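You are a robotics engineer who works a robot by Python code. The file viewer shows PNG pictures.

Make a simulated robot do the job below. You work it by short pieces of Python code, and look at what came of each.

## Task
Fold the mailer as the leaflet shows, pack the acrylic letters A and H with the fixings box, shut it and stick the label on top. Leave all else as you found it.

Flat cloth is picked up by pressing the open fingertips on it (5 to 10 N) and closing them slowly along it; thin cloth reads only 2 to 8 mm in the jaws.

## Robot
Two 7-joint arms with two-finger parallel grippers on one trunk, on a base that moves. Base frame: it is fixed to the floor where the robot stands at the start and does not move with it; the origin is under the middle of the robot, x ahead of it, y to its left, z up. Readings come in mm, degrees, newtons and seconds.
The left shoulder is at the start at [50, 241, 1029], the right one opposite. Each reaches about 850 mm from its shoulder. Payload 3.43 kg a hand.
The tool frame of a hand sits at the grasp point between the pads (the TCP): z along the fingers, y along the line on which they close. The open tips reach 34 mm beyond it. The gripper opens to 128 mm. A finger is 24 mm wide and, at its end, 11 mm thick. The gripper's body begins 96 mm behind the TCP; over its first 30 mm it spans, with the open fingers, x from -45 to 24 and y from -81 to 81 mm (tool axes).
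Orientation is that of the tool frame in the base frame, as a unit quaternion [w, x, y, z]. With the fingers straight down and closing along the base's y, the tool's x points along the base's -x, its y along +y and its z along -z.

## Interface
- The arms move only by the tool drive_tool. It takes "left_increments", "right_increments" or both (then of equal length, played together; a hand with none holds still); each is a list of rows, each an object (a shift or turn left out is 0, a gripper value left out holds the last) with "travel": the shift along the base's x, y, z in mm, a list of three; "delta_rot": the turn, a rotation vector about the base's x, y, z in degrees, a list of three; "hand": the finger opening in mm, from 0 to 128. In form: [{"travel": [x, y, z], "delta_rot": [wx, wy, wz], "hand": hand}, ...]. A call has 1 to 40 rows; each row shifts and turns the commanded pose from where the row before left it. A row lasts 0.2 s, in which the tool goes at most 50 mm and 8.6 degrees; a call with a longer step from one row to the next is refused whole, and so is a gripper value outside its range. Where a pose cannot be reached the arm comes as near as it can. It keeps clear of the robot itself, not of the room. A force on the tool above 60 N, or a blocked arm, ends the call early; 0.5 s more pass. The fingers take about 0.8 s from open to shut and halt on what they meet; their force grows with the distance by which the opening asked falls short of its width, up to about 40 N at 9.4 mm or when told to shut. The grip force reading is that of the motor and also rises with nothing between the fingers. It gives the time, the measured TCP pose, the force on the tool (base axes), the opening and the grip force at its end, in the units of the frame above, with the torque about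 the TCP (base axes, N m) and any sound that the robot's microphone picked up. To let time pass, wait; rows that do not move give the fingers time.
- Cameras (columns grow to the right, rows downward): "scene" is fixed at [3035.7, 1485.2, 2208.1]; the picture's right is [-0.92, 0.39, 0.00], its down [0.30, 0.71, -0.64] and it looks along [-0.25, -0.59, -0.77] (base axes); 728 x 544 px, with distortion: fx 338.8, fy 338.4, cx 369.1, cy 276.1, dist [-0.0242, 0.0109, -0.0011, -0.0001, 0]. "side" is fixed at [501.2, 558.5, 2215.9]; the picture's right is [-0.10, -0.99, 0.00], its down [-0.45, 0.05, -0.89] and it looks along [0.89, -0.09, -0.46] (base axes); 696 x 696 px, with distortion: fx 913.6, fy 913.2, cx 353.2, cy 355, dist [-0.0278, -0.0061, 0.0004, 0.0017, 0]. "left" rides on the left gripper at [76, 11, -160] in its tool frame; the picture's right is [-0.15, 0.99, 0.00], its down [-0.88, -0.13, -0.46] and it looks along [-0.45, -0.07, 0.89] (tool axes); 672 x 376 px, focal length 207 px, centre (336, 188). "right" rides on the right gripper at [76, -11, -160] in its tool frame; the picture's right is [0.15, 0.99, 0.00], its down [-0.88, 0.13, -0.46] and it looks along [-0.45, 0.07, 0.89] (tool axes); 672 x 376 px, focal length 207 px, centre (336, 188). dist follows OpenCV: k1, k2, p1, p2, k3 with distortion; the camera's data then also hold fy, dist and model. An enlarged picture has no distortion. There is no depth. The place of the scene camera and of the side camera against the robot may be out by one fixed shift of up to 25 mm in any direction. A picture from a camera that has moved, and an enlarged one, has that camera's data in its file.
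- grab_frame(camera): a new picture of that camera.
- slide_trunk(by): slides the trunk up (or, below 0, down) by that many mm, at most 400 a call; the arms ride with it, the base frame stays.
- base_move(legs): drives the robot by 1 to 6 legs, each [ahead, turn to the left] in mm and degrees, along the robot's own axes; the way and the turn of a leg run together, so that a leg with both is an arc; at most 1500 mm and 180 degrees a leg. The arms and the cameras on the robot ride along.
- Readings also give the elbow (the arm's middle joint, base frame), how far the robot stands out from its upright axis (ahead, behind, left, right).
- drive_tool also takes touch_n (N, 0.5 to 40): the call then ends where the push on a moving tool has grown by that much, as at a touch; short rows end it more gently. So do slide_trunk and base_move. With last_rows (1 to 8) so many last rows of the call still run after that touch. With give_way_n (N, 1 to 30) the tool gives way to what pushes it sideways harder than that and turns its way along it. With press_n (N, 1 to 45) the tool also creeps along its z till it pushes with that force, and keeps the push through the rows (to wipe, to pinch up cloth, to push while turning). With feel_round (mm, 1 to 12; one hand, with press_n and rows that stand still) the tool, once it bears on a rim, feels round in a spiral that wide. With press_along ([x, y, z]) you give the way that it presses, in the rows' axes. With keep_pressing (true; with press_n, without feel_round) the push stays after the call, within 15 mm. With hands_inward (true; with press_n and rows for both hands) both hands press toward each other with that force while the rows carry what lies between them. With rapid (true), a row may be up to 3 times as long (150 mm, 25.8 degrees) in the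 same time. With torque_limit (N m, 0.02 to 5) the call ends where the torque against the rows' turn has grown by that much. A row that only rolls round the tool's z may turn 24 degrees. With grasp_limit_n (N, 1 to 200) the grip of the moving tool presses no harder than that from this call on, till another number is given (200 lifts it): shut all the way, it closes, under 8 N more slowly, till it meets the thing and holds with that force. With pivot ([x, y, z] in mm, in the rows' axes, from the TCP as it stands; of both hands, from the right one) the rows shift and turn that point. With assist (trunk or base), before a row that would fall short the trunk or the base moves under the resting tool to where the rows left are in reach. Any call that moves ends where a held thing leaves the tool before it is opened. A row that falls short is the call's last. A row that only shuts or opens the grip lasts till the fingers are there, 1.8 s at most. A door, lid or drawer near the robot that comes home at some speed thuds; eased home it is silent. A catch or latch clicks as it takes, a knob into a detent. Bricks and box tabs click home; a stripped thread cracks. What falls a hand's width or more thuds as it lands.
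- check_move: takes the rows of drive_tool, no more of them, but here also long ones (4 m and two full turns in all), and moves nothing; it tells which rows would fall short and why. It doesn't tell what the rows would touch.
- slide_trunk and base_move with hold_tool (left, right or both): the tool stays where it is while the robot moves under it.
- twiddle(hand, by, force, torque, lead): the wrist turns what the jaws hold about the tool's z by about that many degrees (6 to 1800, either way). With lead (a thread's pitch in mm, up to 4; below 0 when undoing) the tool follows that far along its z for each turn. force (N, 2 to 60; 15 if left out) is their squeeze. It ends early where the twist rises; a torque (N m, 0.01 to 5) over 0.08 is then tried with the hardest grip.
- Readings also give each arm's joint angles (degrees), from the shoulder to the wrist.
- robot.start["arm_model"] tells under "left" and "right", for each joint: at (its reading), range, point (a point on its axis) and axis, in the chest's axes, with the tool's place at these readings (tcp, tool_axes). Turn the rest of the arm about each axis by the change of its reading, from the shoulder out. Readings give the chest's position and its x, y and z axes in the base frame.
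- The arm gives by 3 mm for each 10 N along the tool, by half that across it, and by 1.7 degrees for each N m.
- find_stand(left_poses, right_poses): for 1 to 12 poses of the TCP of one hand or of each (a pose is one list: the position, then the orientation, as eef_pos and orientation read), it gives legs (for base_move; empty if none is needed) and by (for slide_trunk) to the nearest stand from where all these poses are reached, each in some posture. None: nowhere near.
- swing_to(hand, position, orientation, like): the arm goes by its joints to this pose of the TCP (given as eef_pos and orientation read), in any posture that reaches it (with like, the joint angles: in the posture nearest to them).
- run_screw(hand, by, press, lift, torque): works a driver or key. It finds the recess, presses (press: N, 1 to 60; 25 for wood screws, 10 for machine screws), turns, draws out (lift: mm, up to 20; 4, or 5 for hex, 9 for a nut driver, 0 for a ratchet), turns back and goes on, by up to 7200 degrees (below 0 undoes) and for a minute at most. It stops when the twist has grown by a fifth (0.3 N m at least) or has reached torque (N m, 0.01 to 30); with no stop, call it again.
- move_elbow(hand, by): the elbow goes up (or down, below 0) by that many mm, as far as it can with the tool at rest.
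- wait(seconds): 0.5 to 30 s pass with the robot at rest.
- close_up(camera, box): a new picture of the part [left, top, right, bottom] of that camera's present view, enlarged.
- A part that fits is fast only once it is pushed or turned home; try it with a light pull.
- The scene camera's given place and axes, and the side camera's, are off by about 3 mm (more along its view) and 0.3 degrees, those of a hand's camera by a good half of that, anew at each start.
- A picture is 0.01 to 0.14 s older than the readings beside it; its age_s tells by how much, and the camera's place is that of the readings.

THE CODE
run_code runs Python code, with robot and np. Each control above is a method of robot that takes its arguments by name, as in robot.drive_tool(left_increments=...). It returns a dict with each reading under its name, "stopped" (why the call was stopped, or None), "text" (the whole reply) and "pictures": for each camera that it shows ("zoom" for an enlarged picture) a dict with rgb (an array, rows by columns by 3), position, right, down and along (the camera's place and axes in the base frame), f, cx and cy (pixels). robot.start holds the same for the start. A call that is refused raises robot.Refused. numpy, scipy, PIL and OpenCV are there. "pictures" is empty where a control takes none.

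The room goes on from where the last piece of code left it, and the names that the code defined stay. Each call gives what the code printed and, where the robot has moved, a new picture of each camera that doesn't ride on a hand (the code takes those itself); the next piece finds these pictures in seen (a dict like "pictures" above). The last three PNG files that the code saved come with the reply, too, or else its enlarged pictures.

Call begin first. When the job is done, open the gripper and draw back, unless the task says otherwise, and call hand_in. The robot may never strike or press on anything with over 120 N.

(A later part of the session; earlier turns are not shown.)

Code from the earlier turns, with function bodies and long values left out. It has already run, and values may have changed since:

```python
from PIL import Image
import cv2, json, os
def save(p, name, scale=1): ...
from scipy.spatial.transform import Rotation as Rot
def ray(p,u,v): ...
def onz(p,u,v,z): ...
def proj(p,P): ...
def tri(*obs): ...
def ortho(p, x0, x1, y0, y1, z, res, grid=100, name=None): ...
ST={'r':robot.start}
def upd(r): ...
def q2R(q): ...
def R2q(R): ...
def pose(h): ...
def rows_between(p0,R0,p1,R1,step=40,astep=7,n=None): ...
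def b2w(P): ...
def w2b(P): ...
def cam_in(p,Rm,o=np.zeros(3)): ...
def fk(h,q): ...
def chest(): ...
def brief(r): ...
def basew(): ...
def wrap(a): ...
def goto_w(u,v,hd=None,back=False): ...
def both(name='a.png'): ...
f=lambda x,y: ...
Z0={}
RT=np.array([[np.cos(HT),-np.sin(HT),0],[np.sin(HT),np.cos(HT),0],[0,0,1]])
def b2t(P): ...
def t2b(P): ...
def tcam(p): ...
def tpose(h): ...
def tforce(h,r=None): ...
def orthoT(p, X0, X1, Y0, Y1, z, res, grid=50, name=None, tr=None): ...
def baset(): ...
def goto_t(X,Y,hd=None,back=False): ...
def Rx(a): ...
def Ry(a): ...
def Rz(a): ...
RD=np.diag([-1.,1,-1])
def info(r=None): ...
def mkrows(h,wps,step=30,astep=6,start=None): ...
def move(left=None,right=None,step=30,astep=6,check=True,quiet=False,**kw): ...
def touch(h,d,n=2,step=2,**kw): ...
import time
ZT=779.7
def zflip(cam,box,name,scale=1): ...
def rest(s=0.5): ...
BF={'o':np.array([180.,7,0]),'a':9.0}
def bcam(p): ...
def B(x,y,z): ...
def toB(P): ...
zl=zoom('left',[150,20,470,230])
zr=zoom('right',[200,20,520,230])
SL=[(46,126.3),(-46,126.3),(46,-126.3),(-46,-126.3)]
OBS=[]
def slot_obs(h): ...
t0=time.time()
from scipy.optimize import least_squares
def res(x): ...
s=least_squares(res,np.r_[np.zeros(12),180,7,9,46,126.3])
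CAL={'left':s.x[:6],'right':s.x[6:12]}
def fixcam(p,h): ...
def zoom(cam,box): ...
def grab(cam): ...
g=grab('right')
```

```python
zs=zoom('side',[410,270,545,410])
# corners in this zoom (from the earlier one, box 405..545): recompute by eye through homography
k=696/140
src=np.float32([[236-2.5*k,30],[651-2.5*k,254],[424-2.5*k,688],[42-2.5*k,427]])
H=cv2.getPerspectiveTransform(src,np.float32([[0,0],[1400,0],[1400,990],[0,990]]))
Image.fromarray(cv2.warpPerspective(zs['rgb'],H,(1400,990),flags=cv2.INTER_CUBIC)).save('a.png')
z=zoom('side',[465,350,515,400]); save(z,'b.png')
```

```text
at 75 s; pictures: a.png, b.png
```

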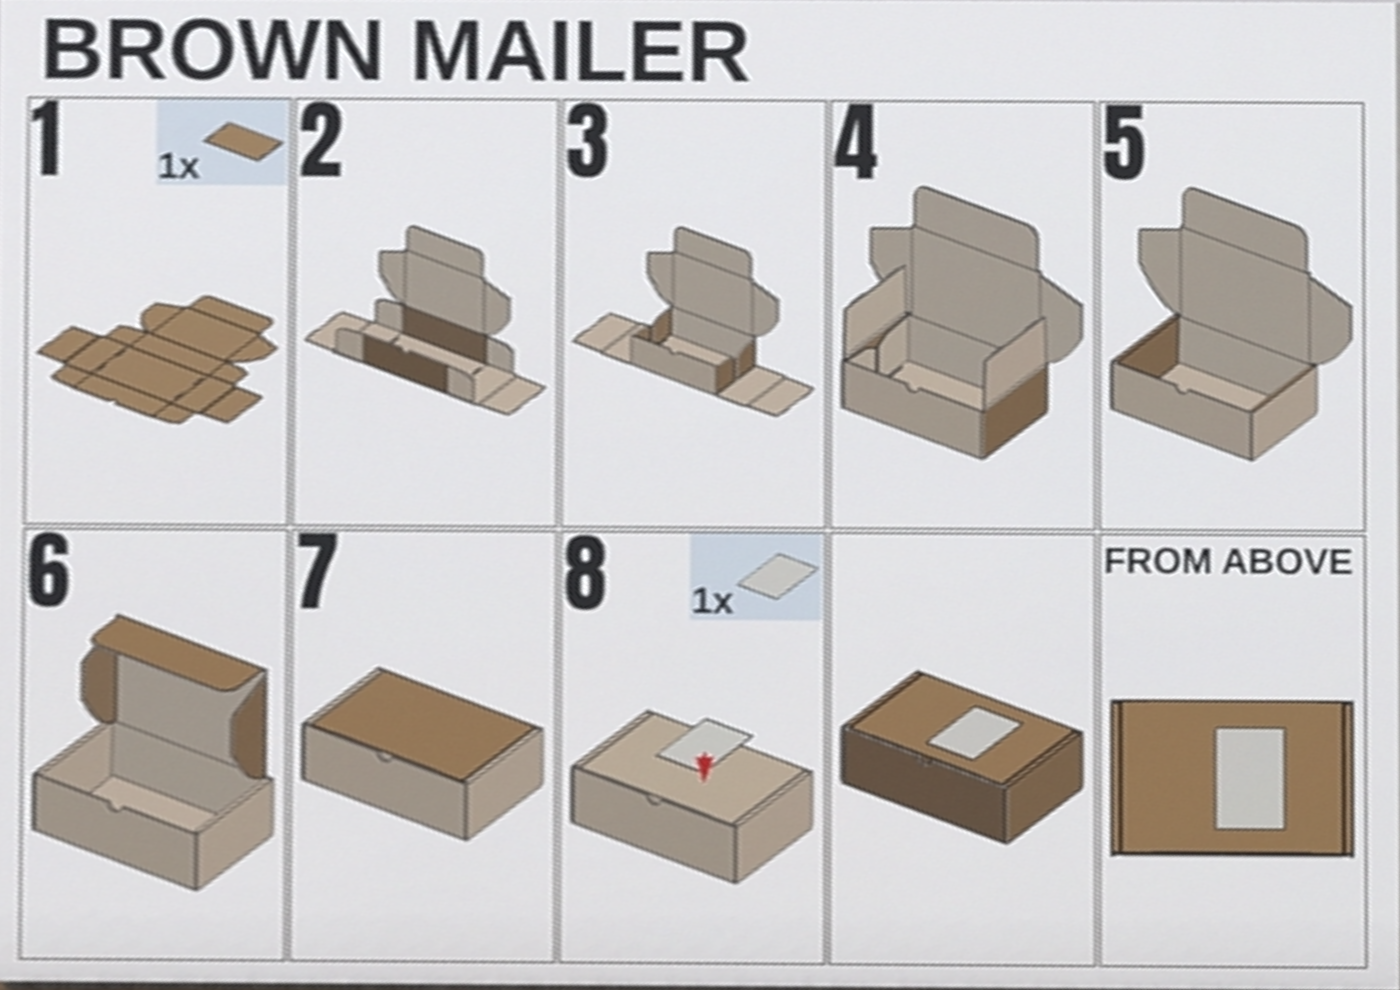

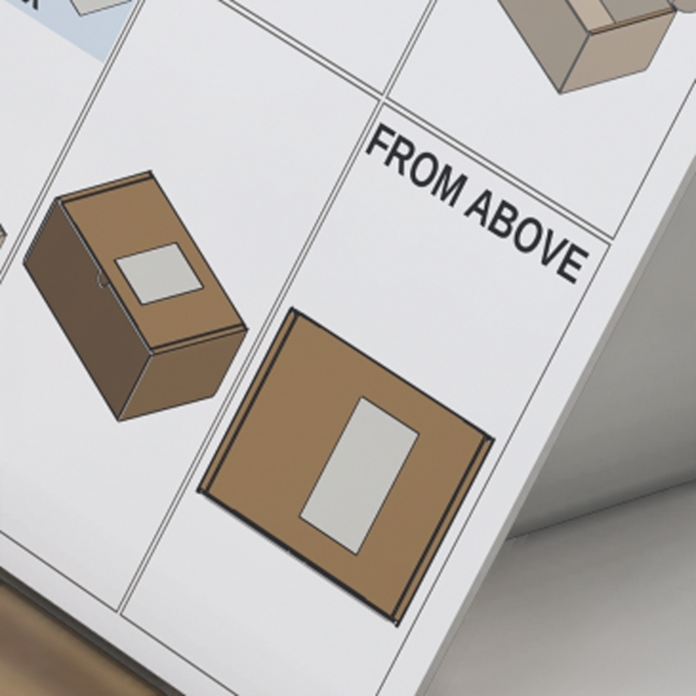

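```python
def RB(): return Rz(BF['a'])
def ori(z,y):
    z=np.array(z,float); z/=np.linalg.norm(z); y=np.array(y,float); y-=z*(y@z); y/=np.linalg.norm(y)
    return RB()@np.stack([np.cross(y,z),y,z],1)
def tcp_for(P,R,off): return np.array(P)-R@np.array(off,float)
def go(left=None,right=None,fine=True,quiet=False,**kw):
    r=move(left=left,right=right,quiet=True,**kw)
    if r['stopped']: return r
    r=rest()
    if fine:
        a={}
        for h,w in(('left',left),('right',right)):
            if w is not None and w[-1][0] is not None and np.linalg.norm(tpose(h)[0]-w[-1][0])>0.8: a[h]=[(w[-1][0],w[-1][1])]
        if a: move(**a,quiet=True,check=False); r=rest()
    if not quiet: info()
    return r
def hold(h,n=10,along=(0,0,-1)):
    r=upd(robot.drive_tool(**{h+'_increments':[{'travel':[0,0,0]}]*4},press_n=n,keep_pressing=True,press_along=[float(x) for x in RT@np.array(along,float)])); info(r); return r
def binfo():
    for h in('left','right'):
        p,R=tpose(h); print('  B',h,'tcp',toB(p).round(1),'tip',toB(p+R[:,2]*34).round(1),'F',(tforce(h)@RB()).round(1),'w',ST['r'][h+'_gripper_width'])
RL=ori([0,0,-1],[1,0,0])
RR=RB()@Ry(-4)@Rz(-90)@RD
print(RB().T@RR)
go(left=[(B(0,95,120),RL,0),(B(0,95,42),RL)],right=[(B(-100,-70,150),RR,128),(tcp_for(B(-181,-60,8),RR,[0,-64,34]),RR)])
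binfo()
touch('left',[0,0,-10],2,1); hold('left',10)
touch('right',[0,0,-12],1.5,1); binfo()
L,Rg=both()
```

```text
[[-0.    1.    0.07]
 [ 1.    0.    0.  ]
 [-0.    0.07 -1.  ]]
t=80.5 stop=None
 left: tcp=[165.   98.2 822. ] z=[ 0.    0.01 -1.  ] y=[0.99 0.16 0.01] F=[ 0.4 -0.2  0.2] w=0.2 ff=29.4 el=[  35.  353. 1141.] q=[91, 28, -107, 97, 89, -74, -13]
 right: tcp=[ 73.  -75.  825.3] z=[ 0.07  0.02 -1.  ] y=[0.98 0.16 0.07] F=[-0.5  0.4 -0.6] w=127.9 ff=0.0 el=[  64. -378. 1106.] q=[83, 27, -99, 118, -105, 82, -4]
  B left tcp [ 0.8 94.5 42.3] tip [ 1.  94.6  8.3] F [ 0.3 -0.2  0.2] w 0.2
  B right tcp [-118.8  -60.9   45.6] tip [-116.4  -60.7   11.7] F [-0.4  0.5 -0.6] w 127.9
t=82.6 stop=stopped in row 8 (left hand): the force on the tool changed by as much as was asked; the commanded pose now lies on the row's line, as far along as the tool got
 left: tcp=[163.4  97.9 817. ] z=[ 0.    0.01 -1.  ] y=[0.99 0.16 0.01] F=[ 0.  -0.1  0.5] w=0.2 ff=29.3 el=[  34.  355. 1142.] q=[90, 28, -107, 97, 88, -74, -13]
 right: tcp=[ 73.  -75.1 825.3] z=[ 0.07  0.02 -1.  ] y=[0.98 0.16 0.07] F=[ 0.  -0.4 -0.6] w=127.9 ff=0.0 el=[  64. -378. 1106.] q=[83, 27, -99, 118, -105, 82, -4]
t=83.6 stop=None
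 left: tcp=[163.3  98.  816.8] z=[ 0.01  0.   -1.  ] y=[0.99 0.16 0.01] F=[-1.6  1.7 11.1] w=0.2 ff=29.2 el=[  34.  355. 1142.] q=[90, 28, -107, 97, 88, -74, -13]
 right: tcp=[ 72.4 -75.1 825.4] z=[ 0.07  0.02 -1.  ] y=[0.98 0.16 0.07] F=[ 0.7 -1.   1.2] w=127.9 ff=0.1 el=[  64. -378. 1106.] q=[83, 27, -99, 118, -105, 82, -4]
t=85.8 stop=stopped in row 9 (right hand): the force on the tool changed by as much as was asked; the commanded pose now lies on the row's line, as far along as the tool got
 left: tcp=[163.3  98.  816.8] z=[ 0.01  0.   -1.  ] y=[0.99 0.16 0.01] F=[-1.9  1.3 10.4] w=0.2 ff=29.1 el=[  34.  355. 1142.] q=[90, 28, -107, 97, 88, -74, -13]
 right: tcp=[ 71.2 -75.5 820. ] z=[ 0.07  0.02 -1.  ] y=[0.98 0.16 0.07] F=[-0.5  0.3 -0.2] w=127.9 ff=0.2 el=[  61. -375. 1100.] q=[82, 26, -100, 118, -106, 81, -4]
  B left tcp [-0.9 94.6 37.1] tip [-0.7 94.7  3.1] F [-1.7  1.6 10.4] w 0.2
  B right tcp [-120.8  -61.    40.3] tip [-118.3  -60.8    6.4] F [-0.5  0.3 -0.2] w 127.9
at 86 s; pictures: scene, side, a.png
```

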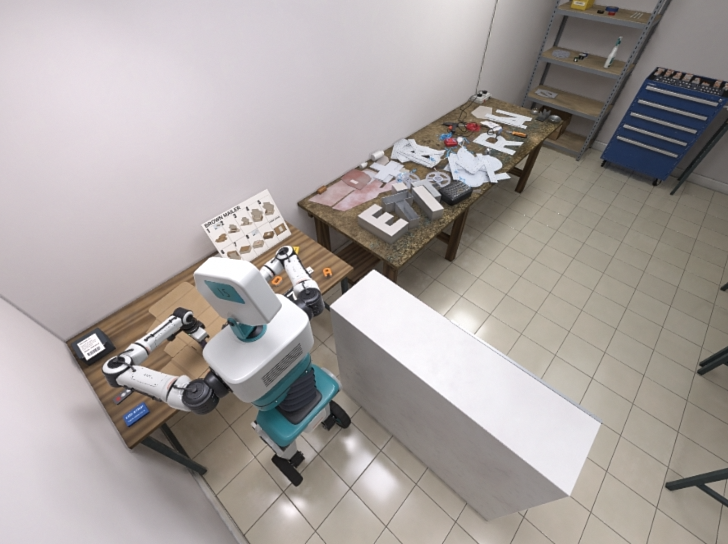

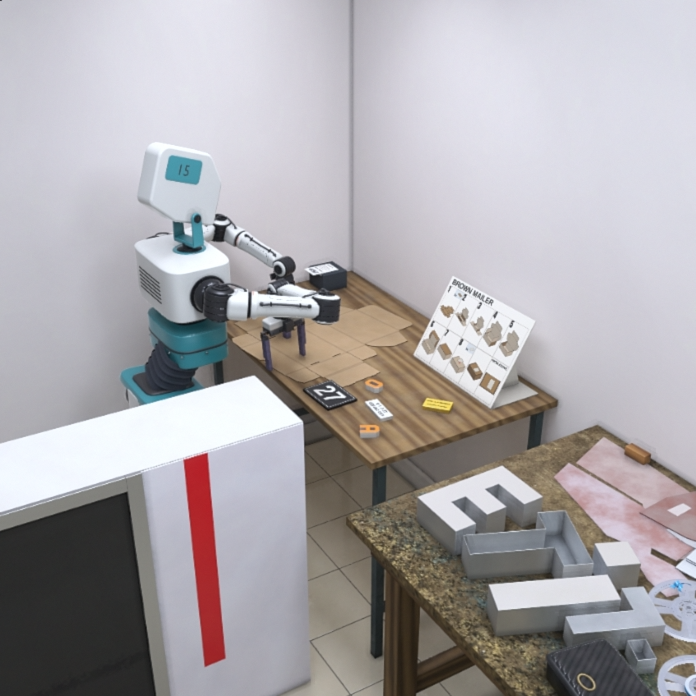

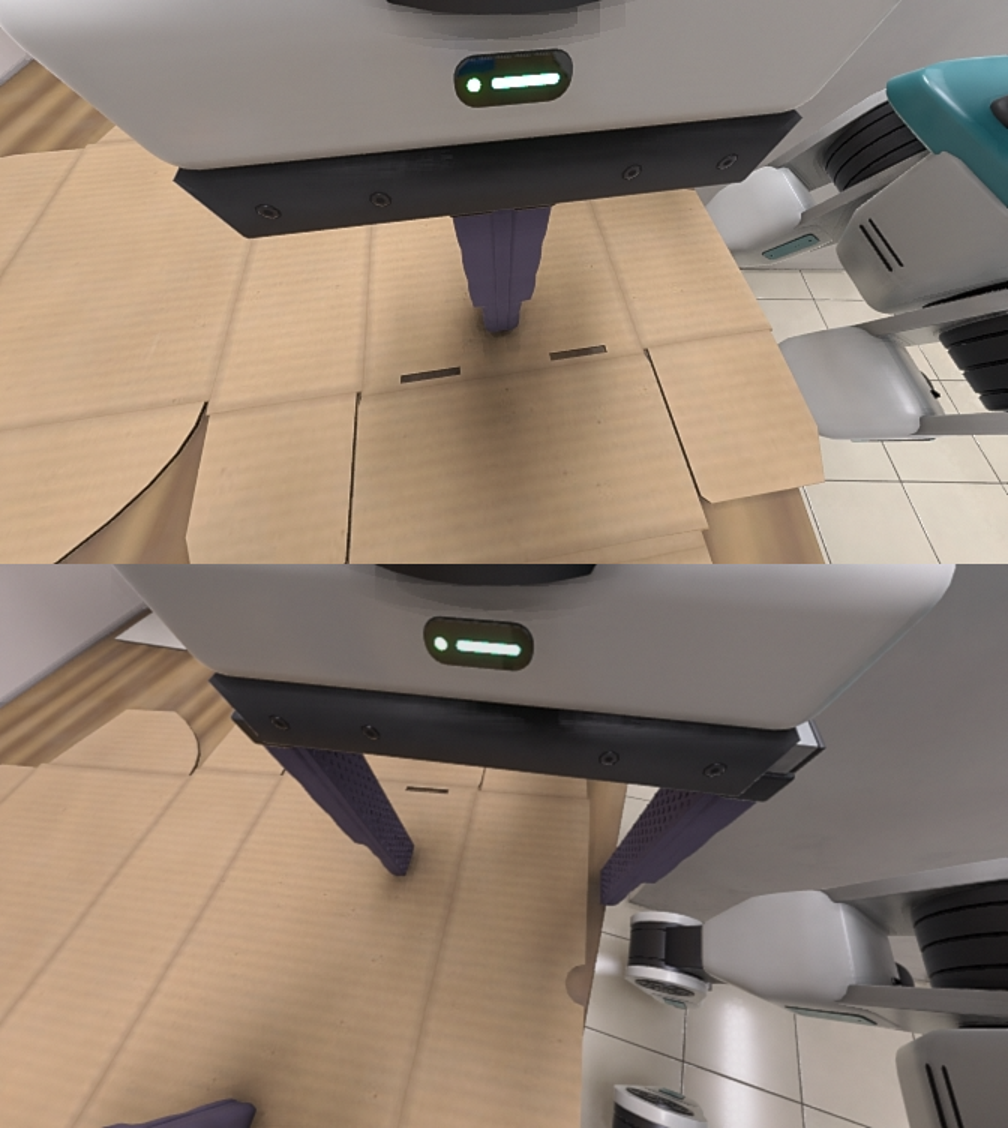

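```python
def stepB(h,d,hand=None,n=1,still=2,**kw):
    rows=[{'travel':[float(x) for x in RT@RB()@np.array(d,float)/n]} for i in range(n)]+[{'travel':[0,0,0]}]*still
    if hand is not None: rows[0]['hand']=hand
    r=upd(robot.drive_tool(**{h+'_increments':rows},**kw))
    if r['stopped']: print('STOP',r['stopped'])
    return r
def tipB(h,off):
    p,R=tpose(h); return toB(p+R@np.array(off,float))
def fB(h): return tforce(h)@RB()
for i in range(3):
    stepB('right',[0,0,-0.6],still=3); print(tipB('right',[0,-64,34]),fB('right'))
    if fB('right')[2]>1.5: break
zflip('right',[230,115,320,185],'a.png',1.5)
```

```text
[-182.17  -61.13    1.65] [0.17 0.25 1.8 ]
at 87 s; pictures: scene, side, a.png
```

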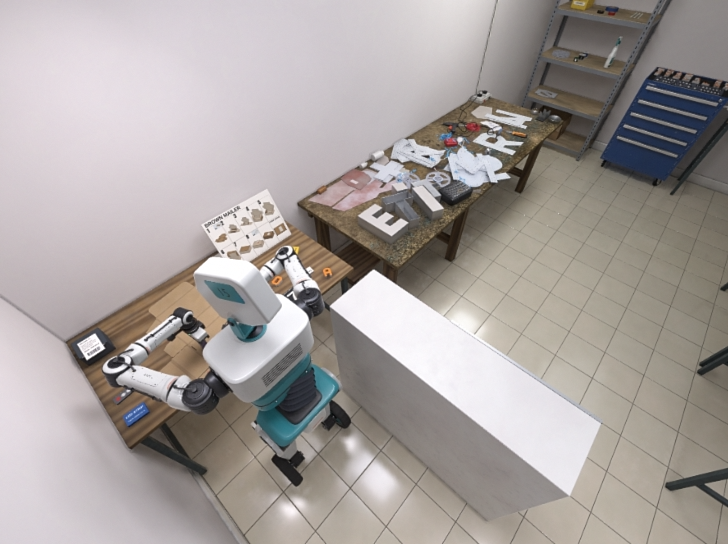

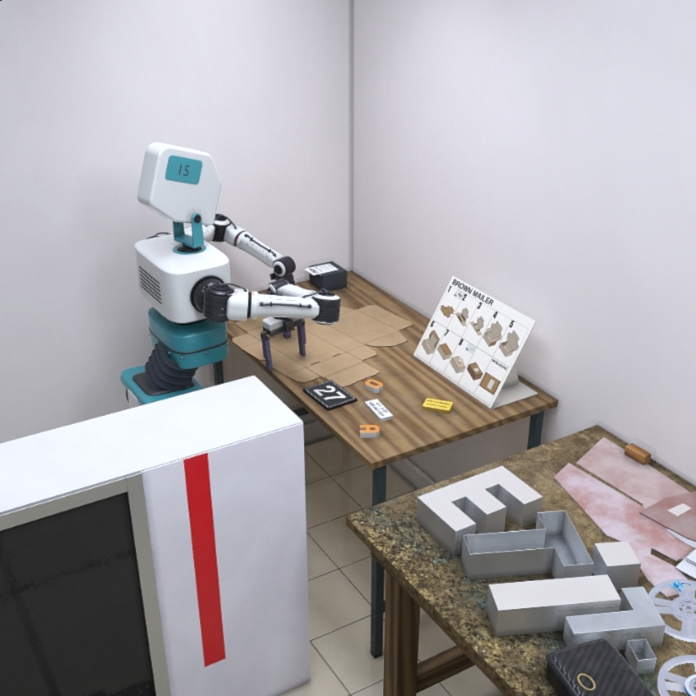

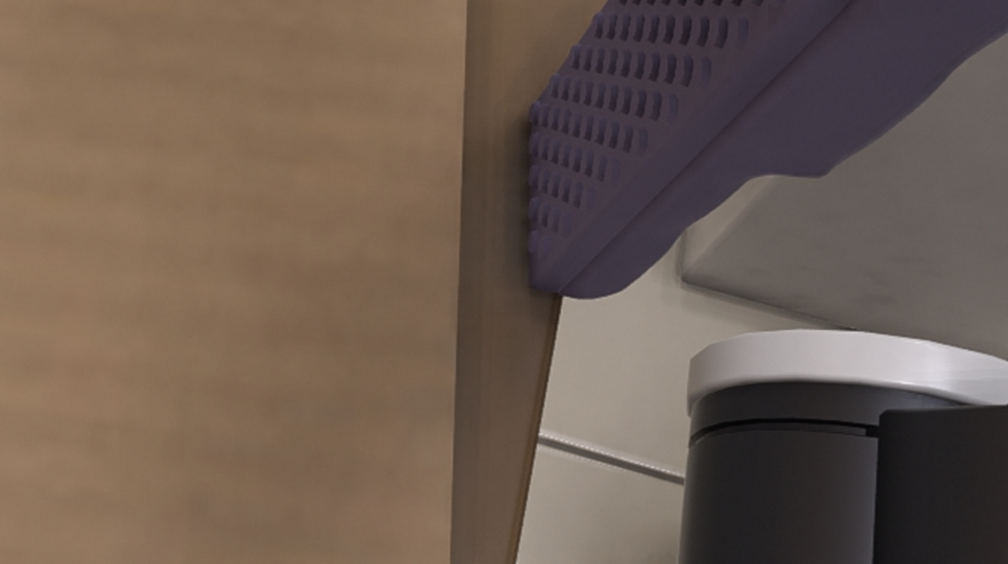

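```python
stepB('right',[0,0,0.4]); stepB('right',[5,0,0],n=2); print(tipB('right',[0,-64,34]),fB('right'))
for i in range(10):
    stepB('right',[0.8,0,0],still=3); f=fB('right'); print(tipB('right',[0,-64,34]),f,fB('left'))
    if f[0]<-3: break
zflip('right',[230,115,320,185],'a.png',1.5)
```

```text
[-179.22  -59.92    1.7 ] [-2.56 -0.91  2.5 ]
[-177.61  -60.43    0.74] [-1.97  0.14  1.5 ] [-1.14  1.87  9.6 ]
[-175.06  -60.93    0.2 ] [0.4  0.58 0.6 ] [-1.19  2.51 10.3 ]
[-175.17  -61.17    0.02] [ 0.04 -1.36  1.5 ] [-1.88  2.74  9.6 ]
[-173.85  -59.74    0.84] [-2.62 -0.99  1.4 ] [-0.54  2.92 10.1 ]
[-173.66  -59.8     0.76] [-3.67 -0.75  0.7 ] [-0.31  2.03  9.4 ]
at 93 s; pictures: scene, side, a.png
```

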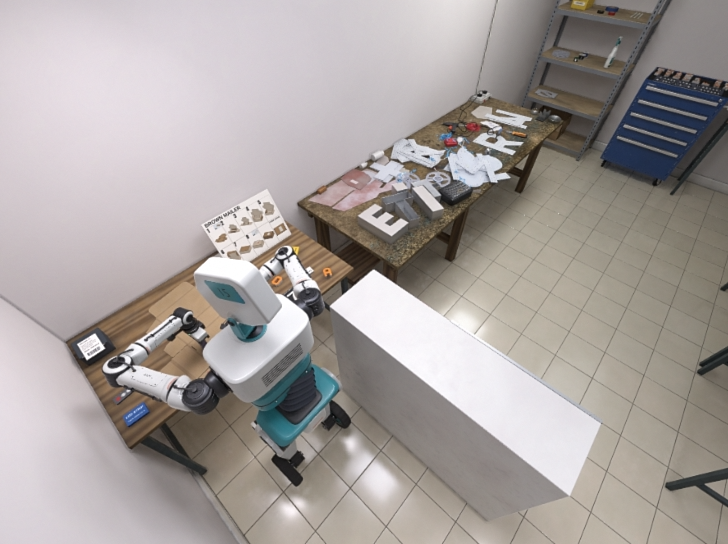

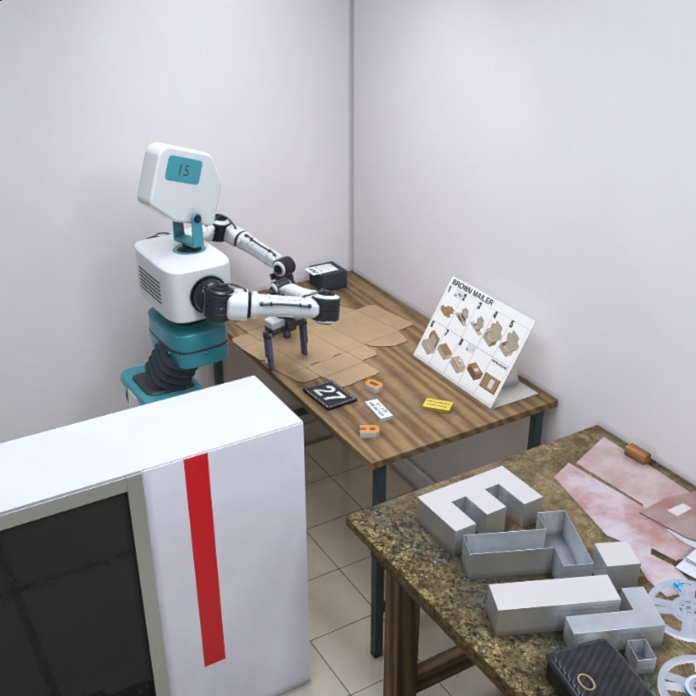

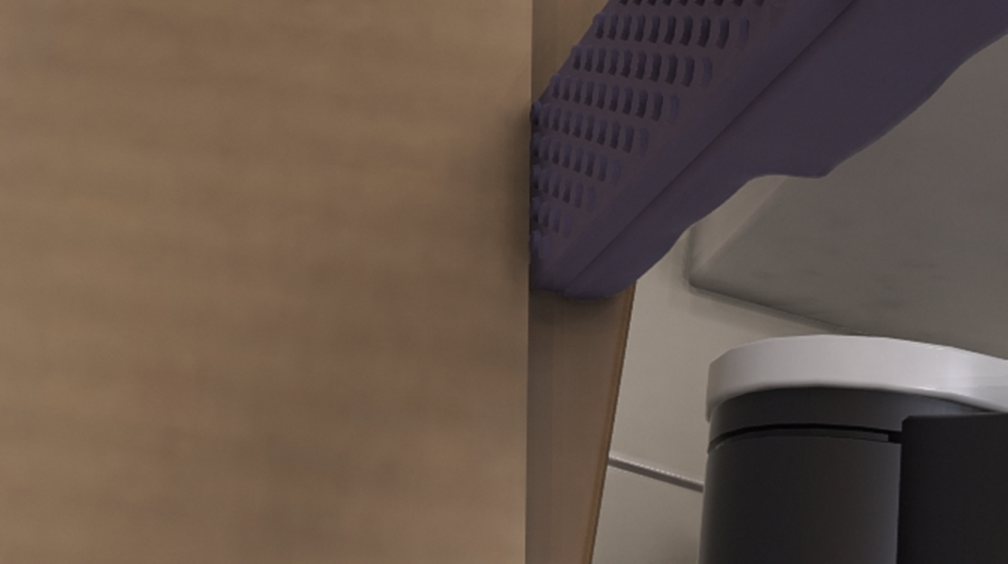

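```python
def rowsB(ds): return [{'travel':[float(x) for x in RT@RB()@np.array(d,float)]} for d in ds]
def vB(v): return [float(x) for x in RT@RB()@np.array(v,float)]
def arc(a0,a1,n,Lr=88,dirn=(-1,0)):
    a=np.radians(np.linspace(a0,a1,n+1)); P=np.stack([dirn[0]*Lr*np.cos(a),dirn[1]*Lr*np.cos(a),Lr*np.sin(a)],1); return np.diff(P,axis=0)
r=upd(robot.drive_tool(right_increments=rowsB(arc(0,14,14)),press_n=3.5,press_along=vB([1,0,0]))); print(r['stopped'])
rest(1); print(tipB('right',[0,-64,34]),fB('right'),fB('left'))
zflip('right',[200,60,420,200],'a.png',1.5)
zflip('side',[225,320,345,400],'b.png')
```

```text
None
[-154.43  -60.65   22.15] [ 0.13 -0.33  0.5 ] [-1.3   2.35  9.5 ]
at 97 s; pictures: scene, side, a.png, b.png
```

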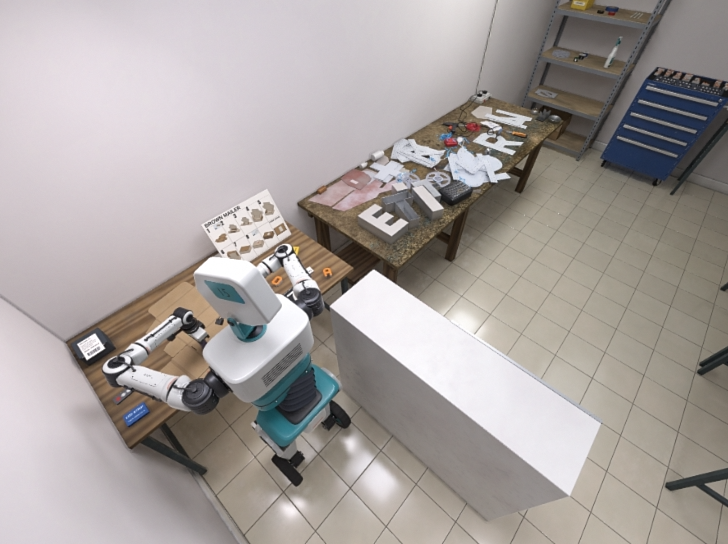

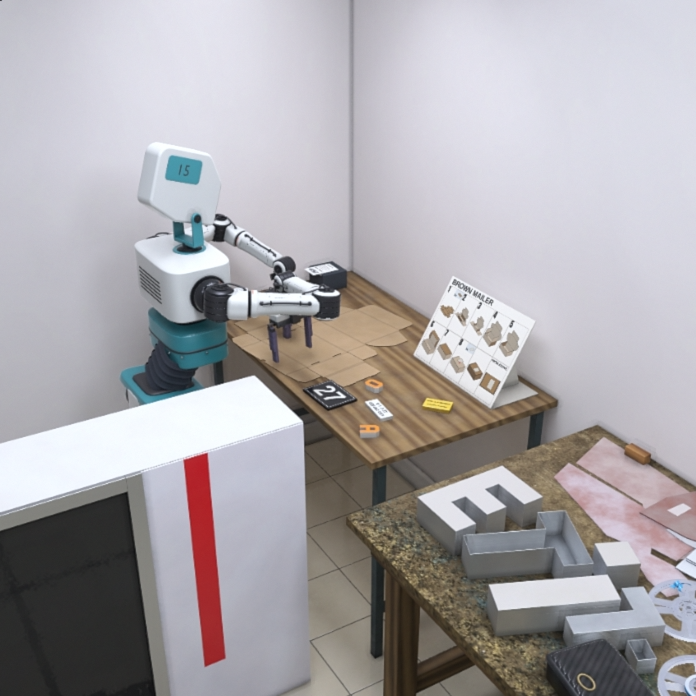

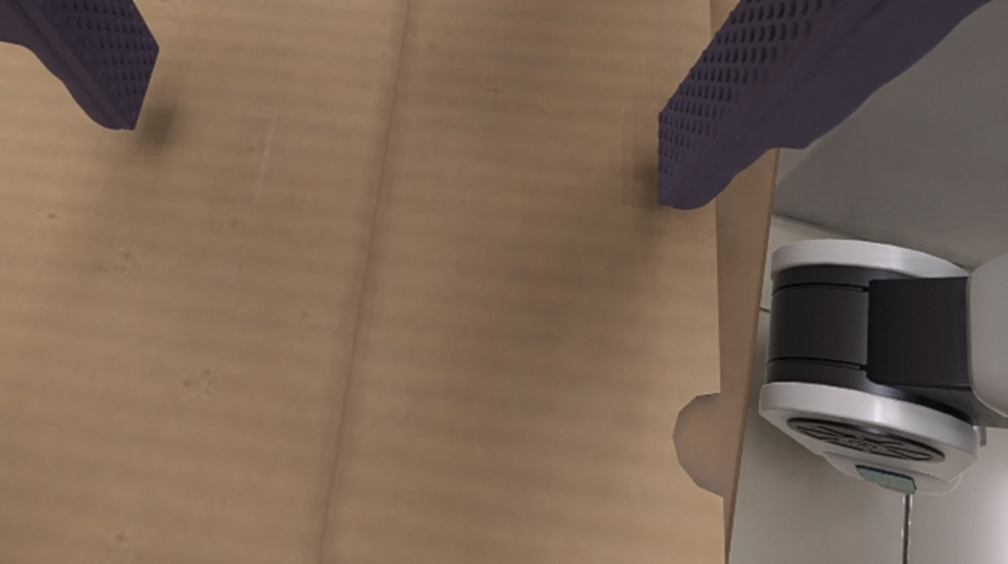

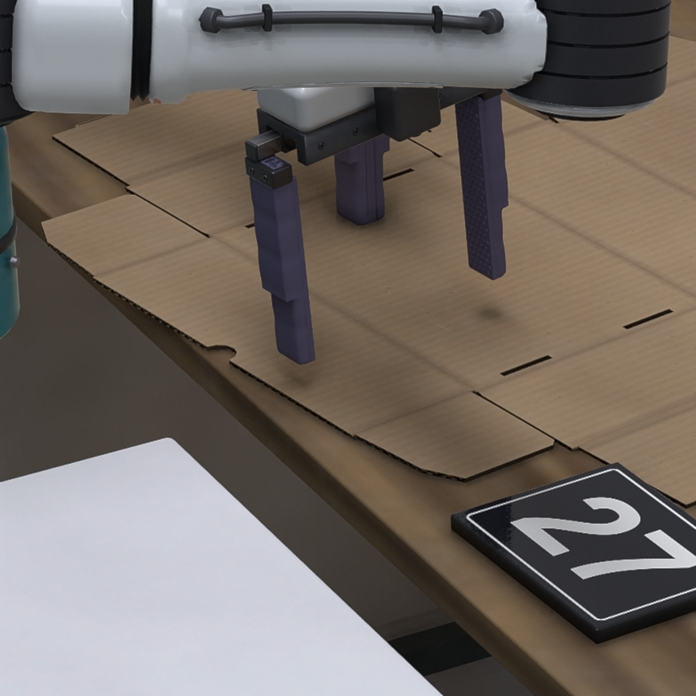

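```python
TK=2.8
def hinge(p,ax,ang):
    R=Rot.from_rotvec(np.array(ax,float)*ang,degrees=True).as_matrix(); T=np.eye(4); p=np.array([p[0],p[1],TK/2]); T[:3,:3]=R; T[:3,3]=p-R@p; return T
POLY={'base':[(-86.5,-132),(86.5,-132),(86.5,132),(-86.5,132)],
 'front':[(-86.5,-129.5),(-174.5,-129.5),(-174.5,-10),(-164.5,0),(-174.5,10),(-174.5,129.5),(-86.5,129.5)],
 'back':[(86.5,-129.5),(174.5,-129.5),(174.5,129.5),(86.5,129.5)],
 'lid':[(174.5,-122.5),(345,-122.5),(345,122.5),(174.5,122.5)],
 'tuck':[(345,-117.5),(408,-117.5),(420,-112),(425.5,-100),(425.5,100),(420,112),(408,117.5),(345,117.5)]}
for s,n in((1,'L'),(-1,'R')):
    POLY['fe'+n]=[(-90,s*129.5),(-90,s*207),(-94,s*211.5),(-157,s*211.5),(-169,s*187),(-173,s*129.5)]
    POLY['be'+n]=[(-x,y) for x,y in POLY['fe'+n]]
    POLY['so'+n]=[(-88,s*132),(88,s*132),(88,s*221),(-88,s*221)]
    POLY['st'+n]=[(-84,s*221),(84,s*221),(84,s*227.5),(-84,s*227.5)]
    POLY['si'+n]=[(-84,s*227.5),(84,s*227.5),(81,s*313.5),(-81,s*313.5)]
    POLY['w'+n]=[(177,s*122.5),(179,s*135),(186,s*149),(198,s*163),(220,s*181),(249,s*200.5),(310,s*200.5),(338,s*122.5)]
ANG={k:0. for k in POLY if k!='base'}
def xforms(A):
    T={'base':np.eye(4)}
    T['front']=hinge((-86.5,0),(0,1,0),A['front']); T['back']=hinge((86.5,0),(0,-1,0),A['back'])
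    T['lid']=T['back']@hinge((174.5,0),(0,-1,0),A['lid']); T['tuck']=T['lid']@hinge((345,0),(0,-1,0),A['tuck'])
    for s,n in((1,'L'),(-1,'R')):
        T['fe'+n]=T['front']@hinge((0,s*129.5),(s,0,0),A['fe'+n]); T['be'+n]=T['back']@hinge((0,s*129.5),(s,0,0),A['be'+n])
        T['so'+n]=hinge((0,s*132),(s,0,0),A['so'+n]); T['st'+n]=T['so'+n]@hinge((0,s*221),(s,0,0),A['st'+n]); T['si'+n]=T['st'+n]@hinge((0,s*227.5),(s,0,0),A['si'+n])
        T['w'+n]=T['lid']@hinge((0,s*122.5),(s,0,0),A['w'+n])
    return T
def ptB(panel,x,y,z=TK,A=None): return (xforms(A or ANG)[panel]@np.array([x,y,z,1.]))[:3]
def overlay(p,name=None,A=None,flip=False,scale=1.5,z=TK):
    A=A or ANG; T=xforms(A); im=cv2.resize(np.asarray(p['rgb']).astype(np.uint8),None,fx=scale,fy=scale,interpolation=cv2.INTER_CUBIC); tc=tcam(p)
    for k,poly in POLY.items():
        P=[]
        for a,b in zip(poly,poly[1:]+poly[:1]):
            for t in np.linspace(0,1,6)[:-1]: P.append(B(*(T[k]@np.array([a[0]+(b[0]-a[0])*t,a[1]+(b[1]-a[1])*t,z,1.]))[:3]))
        P=np.array(P); ok=(P-tc['position'])@tc['along']>15; uv=(proj(tc,P)+0.5)*scale-0.5
        for i in range(len(P)):
            j=(i+1)%len(P)
            if ok[i] and ok[j] and np.abs(uv[[i,j]]).max()<8000: cv2.line(im,tuple((uv[i]*16).astype(int)),tuple((uv[j]*16).astype(int)),(0,255,80),1,cv2.LINE_AA,4)
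    if flip: im=im[::-1,::-1]
    if name: Image.fromarray(im).save(name)
    return im
overlay(Z0['sd_blank'],'a.png',scale=2); overlay(Z0['sc_blank'],'b.png',scale=2)
overlay(zoom('right',[200,20,520,200]),'c.png',flip=True,scale=2);
```

```text
at 97 s; pictures: a.png, b.png, c.png
```

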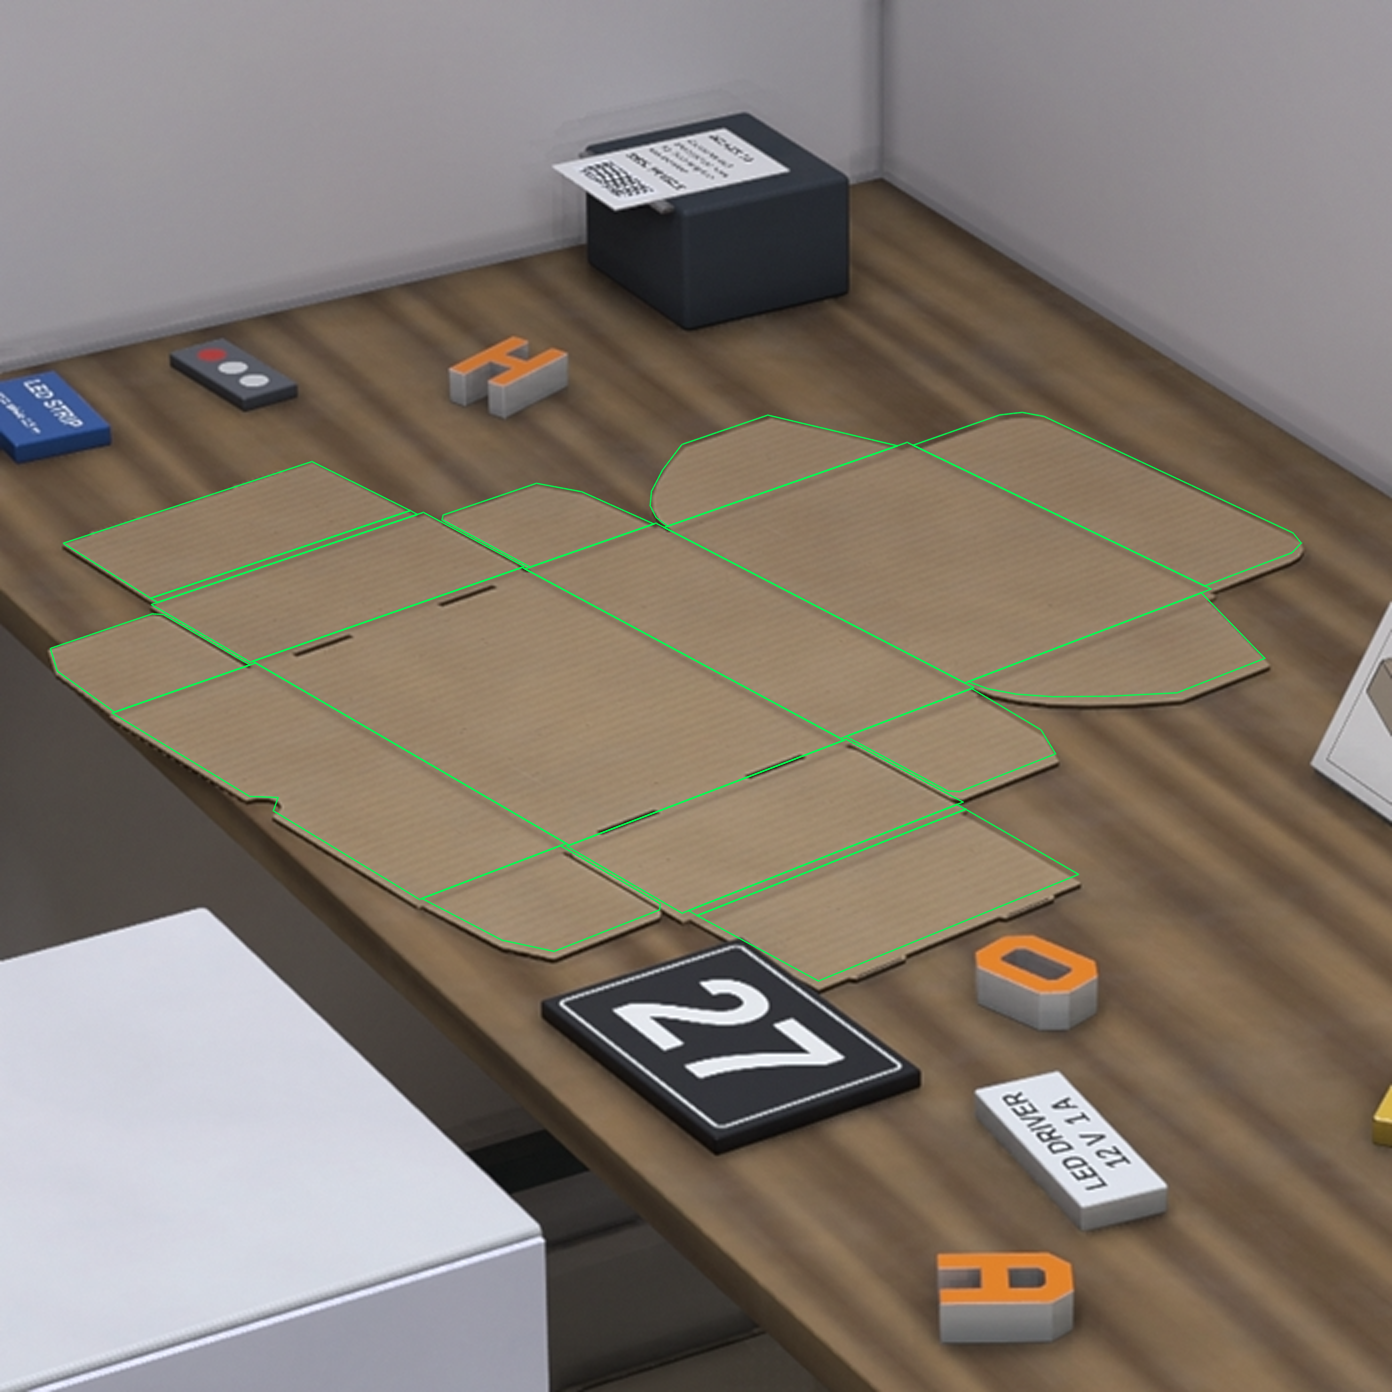

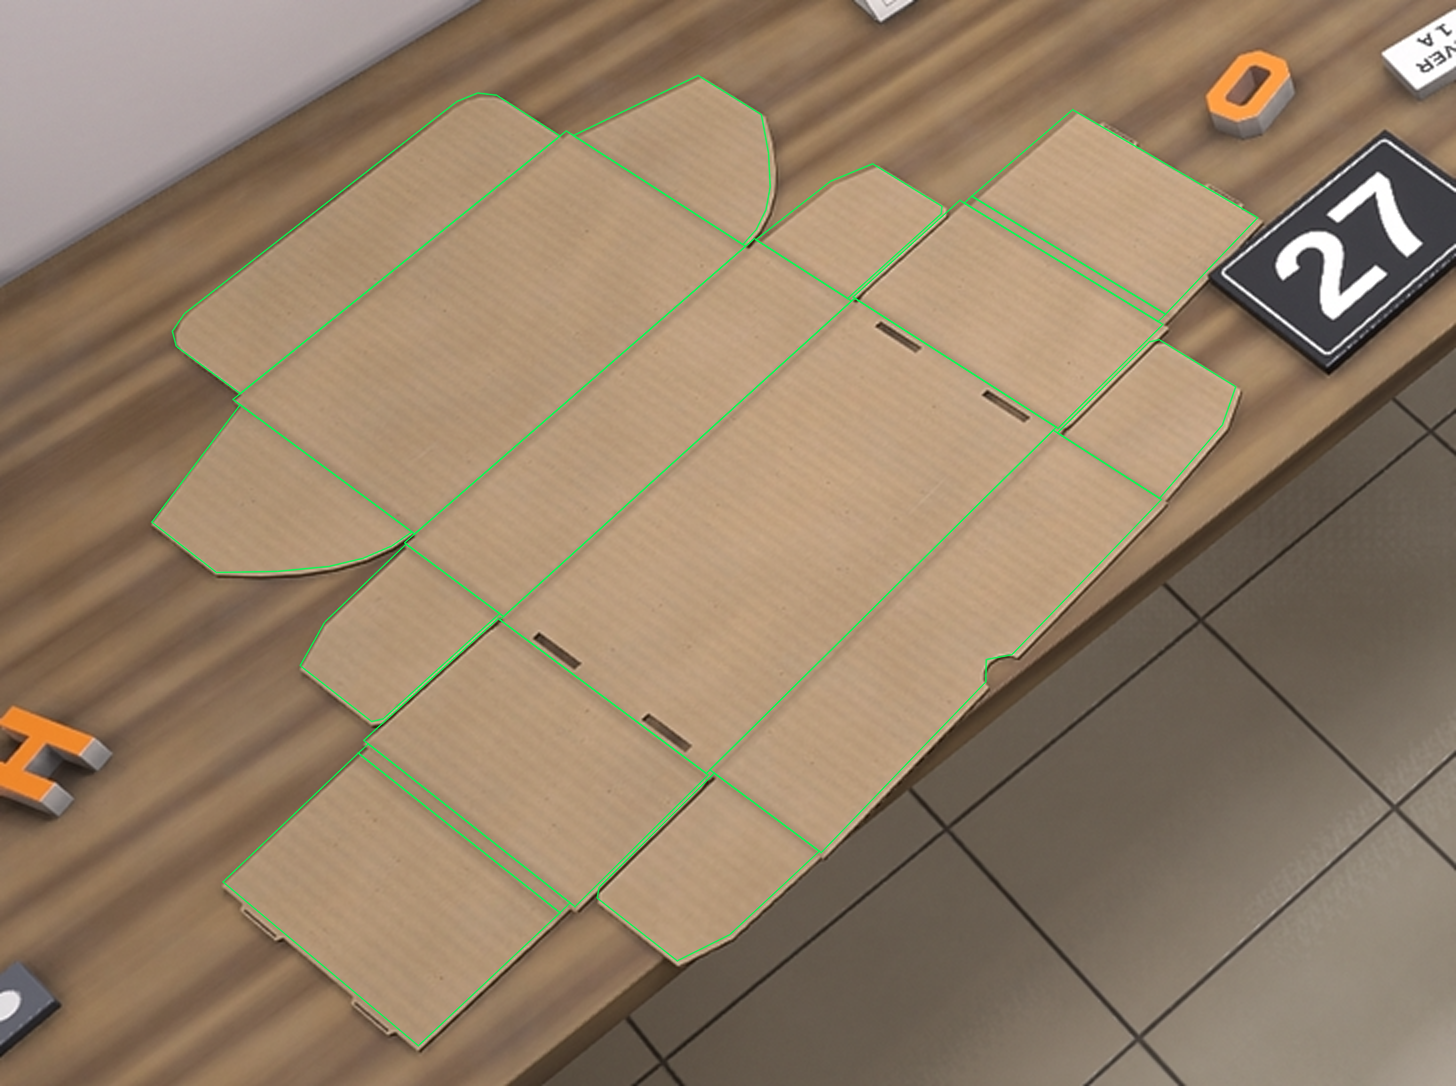

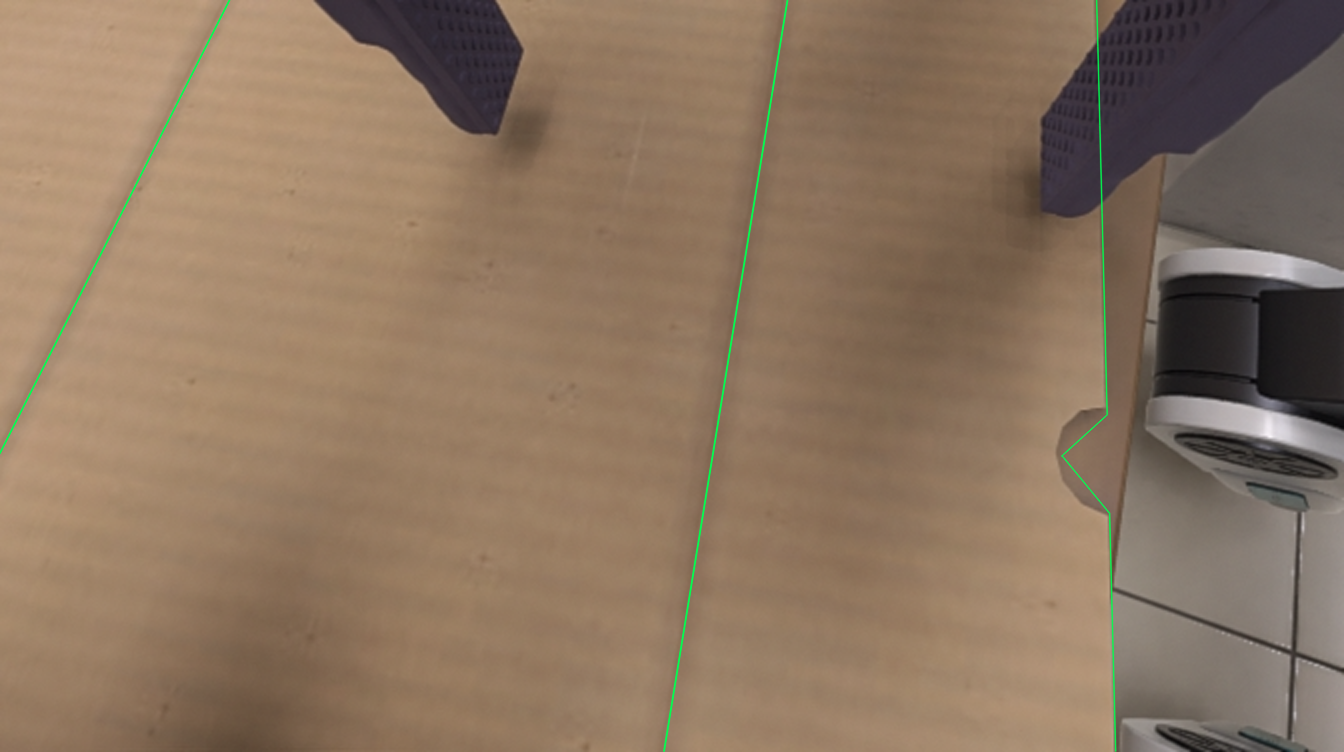

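```python
hold('left',16)
RR=RB()@Ry(-2.5)@Rz(-90)@RD
go(right=[(tcp_for(B(-178,-50,22),RR,[0,-64,34]),RR),(tcp_for(B(-177.5,-50,5),RR,[0,-64,34]),RR)],quiet=True)
rest(1); f0=fB('right'); print('free',f0,tipB('right',[0,-64,34]))
touch('right',[0,0,-8],1.5,0.5); stepB('right',[0,0,-0.3],still=3); print(tipB('right',[0,-64,34]),fB('right'))
for i in range(12):
    f=fB('right')
    stepB('right',[0.8,0,float(np.clip((f[2]-0.8)*0.2,-0.3,0.3))],still=3); f=fB('right'); print(tipB('right',[0,-64,34]),f,fB('left'))
    if f[0]<-5.5: break
```

```text
t=98.0 stop=None
 left: tcp=[163.7  97.7 816.8] z=[ 0.01  0.   -1.  ] y=[0.99 0.16 0.01] F=[-1.6  2.3 16.4] w=0.2 ff=29.2 el=[  32.  353. 1138.] q=[90, 28, -107, 97, 88, -74, -13]
 right: tcp=[ 98.6 -70.1 839.2] z=[ 0.07  0.01 -1.  ] y=[0.98 0.16 0.07] F=[-0.  -0.5  0.5] w=128.0 ff=0.0 el=[  66. -371. 1112.] q=[85, 26, -97, 113, -102, 82, -9]
free [-0.1   0.56 -0.4 ] [-177.73  -50.37    5.38]
t=104.6 stop=stopped in row 11 (right hand): the force on the tool changed by as much as was asked; the commanded pose now lies on the row's line, as far along as the tool got
 left: tcp=[163.8  97.6 816.8] z=[ 0.01  0.   -1.  ] y=[0.99 0.16 0.01] F=[-2.2  2.7 15.8] w=0.2 ff=29.7 el=[  32.  353. 1138.] q=[90, 28, -107, 97, 88, -74, -13]
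 right: tcp=[ 74.5 -63.3 817.9] z=[ 0.04  0.01 -1.  ] y=[0.98 0.17 0.04] F=[0.2 0.1 0.8] w=128.0 ff=0.0 el=[  65. -360. 1097.] q=[82, 24, -99, 114, -104, 82, -6]
[-177.89  -49.89    1.58] [ 0.08 -0.06 -0.6 ]
[-176.19  -49.36    0.18] [-0.16  0.47  0.1 ] [-1.46  2.82 16.  ]
[-176.25  -49.45    0.08] [0.65 0.77 0.2 ] [-2.07  2.64 15.6 ]
[-175.41  -49.67    0.16] [-1.03 -0.62  0.6 ] [-1.74  2.41 16.2 ]
[-173.39  -49.73   -0.04] [-1.19 -0.15  0.6 ] [-0.7   1.81 15.6 ]
[-173.39  -49.73   -0.04] [-1.5  -0.06  1.8 ] [-1.02  2.76 15.5 ]
[-172.55  -49.54    0.7 ] [-0.16 -1.47  1.7 ] [-0.49  2.64 15.5 ]
[-172.4   -49.46    0.58] [-2.27 -1.72  1.  ] [-0.91  2.2  16.2 ]
[-172.4   -49.46    0.58] [-1.98 -0.94  2.3 ] [-0.33  2.53 15.4 ]
[-171.61  -49.99   -0.06] [-5.06 -0.65 -0.6 ] [-1.29  0.77 15.1 ]
[-170.98  -49.81    0.47] [-5.45 -2.81  0.6 ] [ 0.06  2.38 15.3 ]
[-170.67  -50.16    0.65] [-5.39 -2.73  1.4 ] [ 0.01  3.02 15.1 ]
[-172.17  -49.4     0.97] [-5.93 -3.33  2.  ] [ 0.49  3.54 14.8 ]
at 116 s; pictures: scene, side
```

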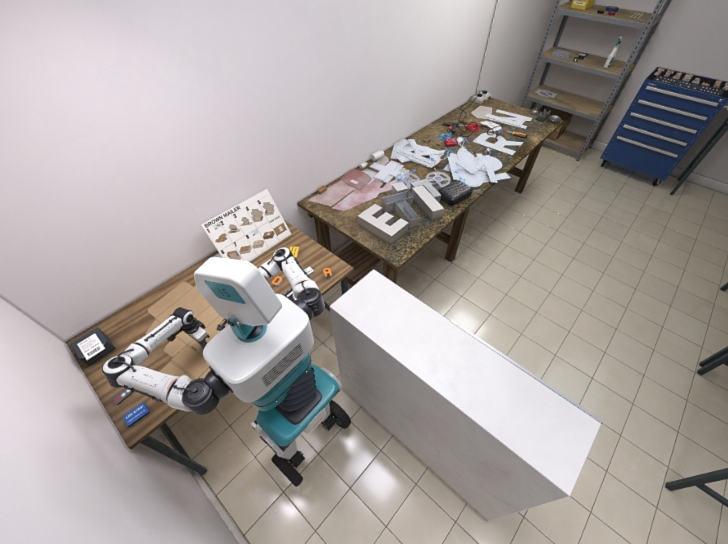

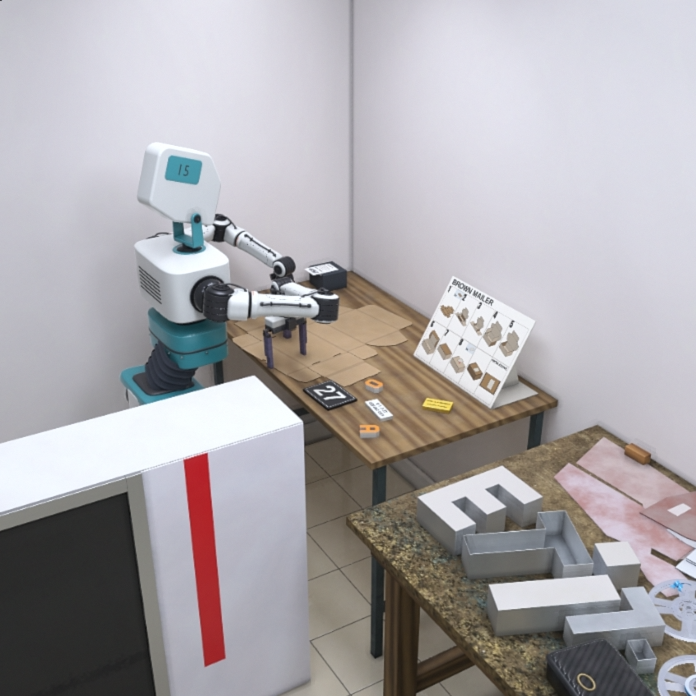

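```python
ims=[]
def snap(cam,box):
    z=zoom(cam,box); return z['rgb'][::-1,::-1] if cam in('left','right') else z['rgb']
def sheet(ims,name,cols=2,w=None):
    h0,w0=ims[0].shape[:2]; ims=[cv2.resize(np.ascontiguousarray(i),(w0,h0)) for i in ims]
    while len(ims)%cols: ims.append(np.zeros_like(ims[0]))
    im=np.vstack([np.hstack(ims[i:i+cols]) for i in range(0,len(ims),cols)])
    if w: im=cv2.resize(im,(w,int(im.shape[0]*w/im.shape[1])),interpolation=cv2.INTER_AREA)
    Image.fromarray(im).save(name)
for i in range(6):
    f=fB('right')
    stepB('right',[float(np.clip((5.5+f[0])*0.2,-0.3,0.6)),0,1.5],still=4); f=fB('right'); print(tipB('right',[0,-64,34]),f,fB('left'))
    ims.append(snap('right',[230,115,320,185]))
    if f[0]>-1.5: break
sheet(ims,'a.png')
zflip('side',[225,320,345,400],'b.png');
```

```text
[-172.08  -49.25    1.17] [-4.82 -3.48 -0.2 ] [ 0.54  3.27 15.1 ]
[-170.67  -50.31    1.55] [-5.5  -2.53 -0.6 ] [ 1.03  2.57 14.6 ]
[-170.36  -50.71    4.33] [-6.17 -3.16 -0.7 ] [ 1.18  2.95 15.1 ]
[-170.14  -53.11    5.69] [-5.11 -2.32 -1.1 ] [ 0.11  2.11 15.7 ]
[-169.7   -51.42    8.27] [-5.05 -2.23 -1.9 ] [ 0.53  2.18 15.6 ]
[-170.37  -51.05    8.56] [-3.9  -3.03 -1.6 ] [ 0.56  2.41 14.5 ]
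at 123 s; pictures: scene, side, a.png, b.png
```

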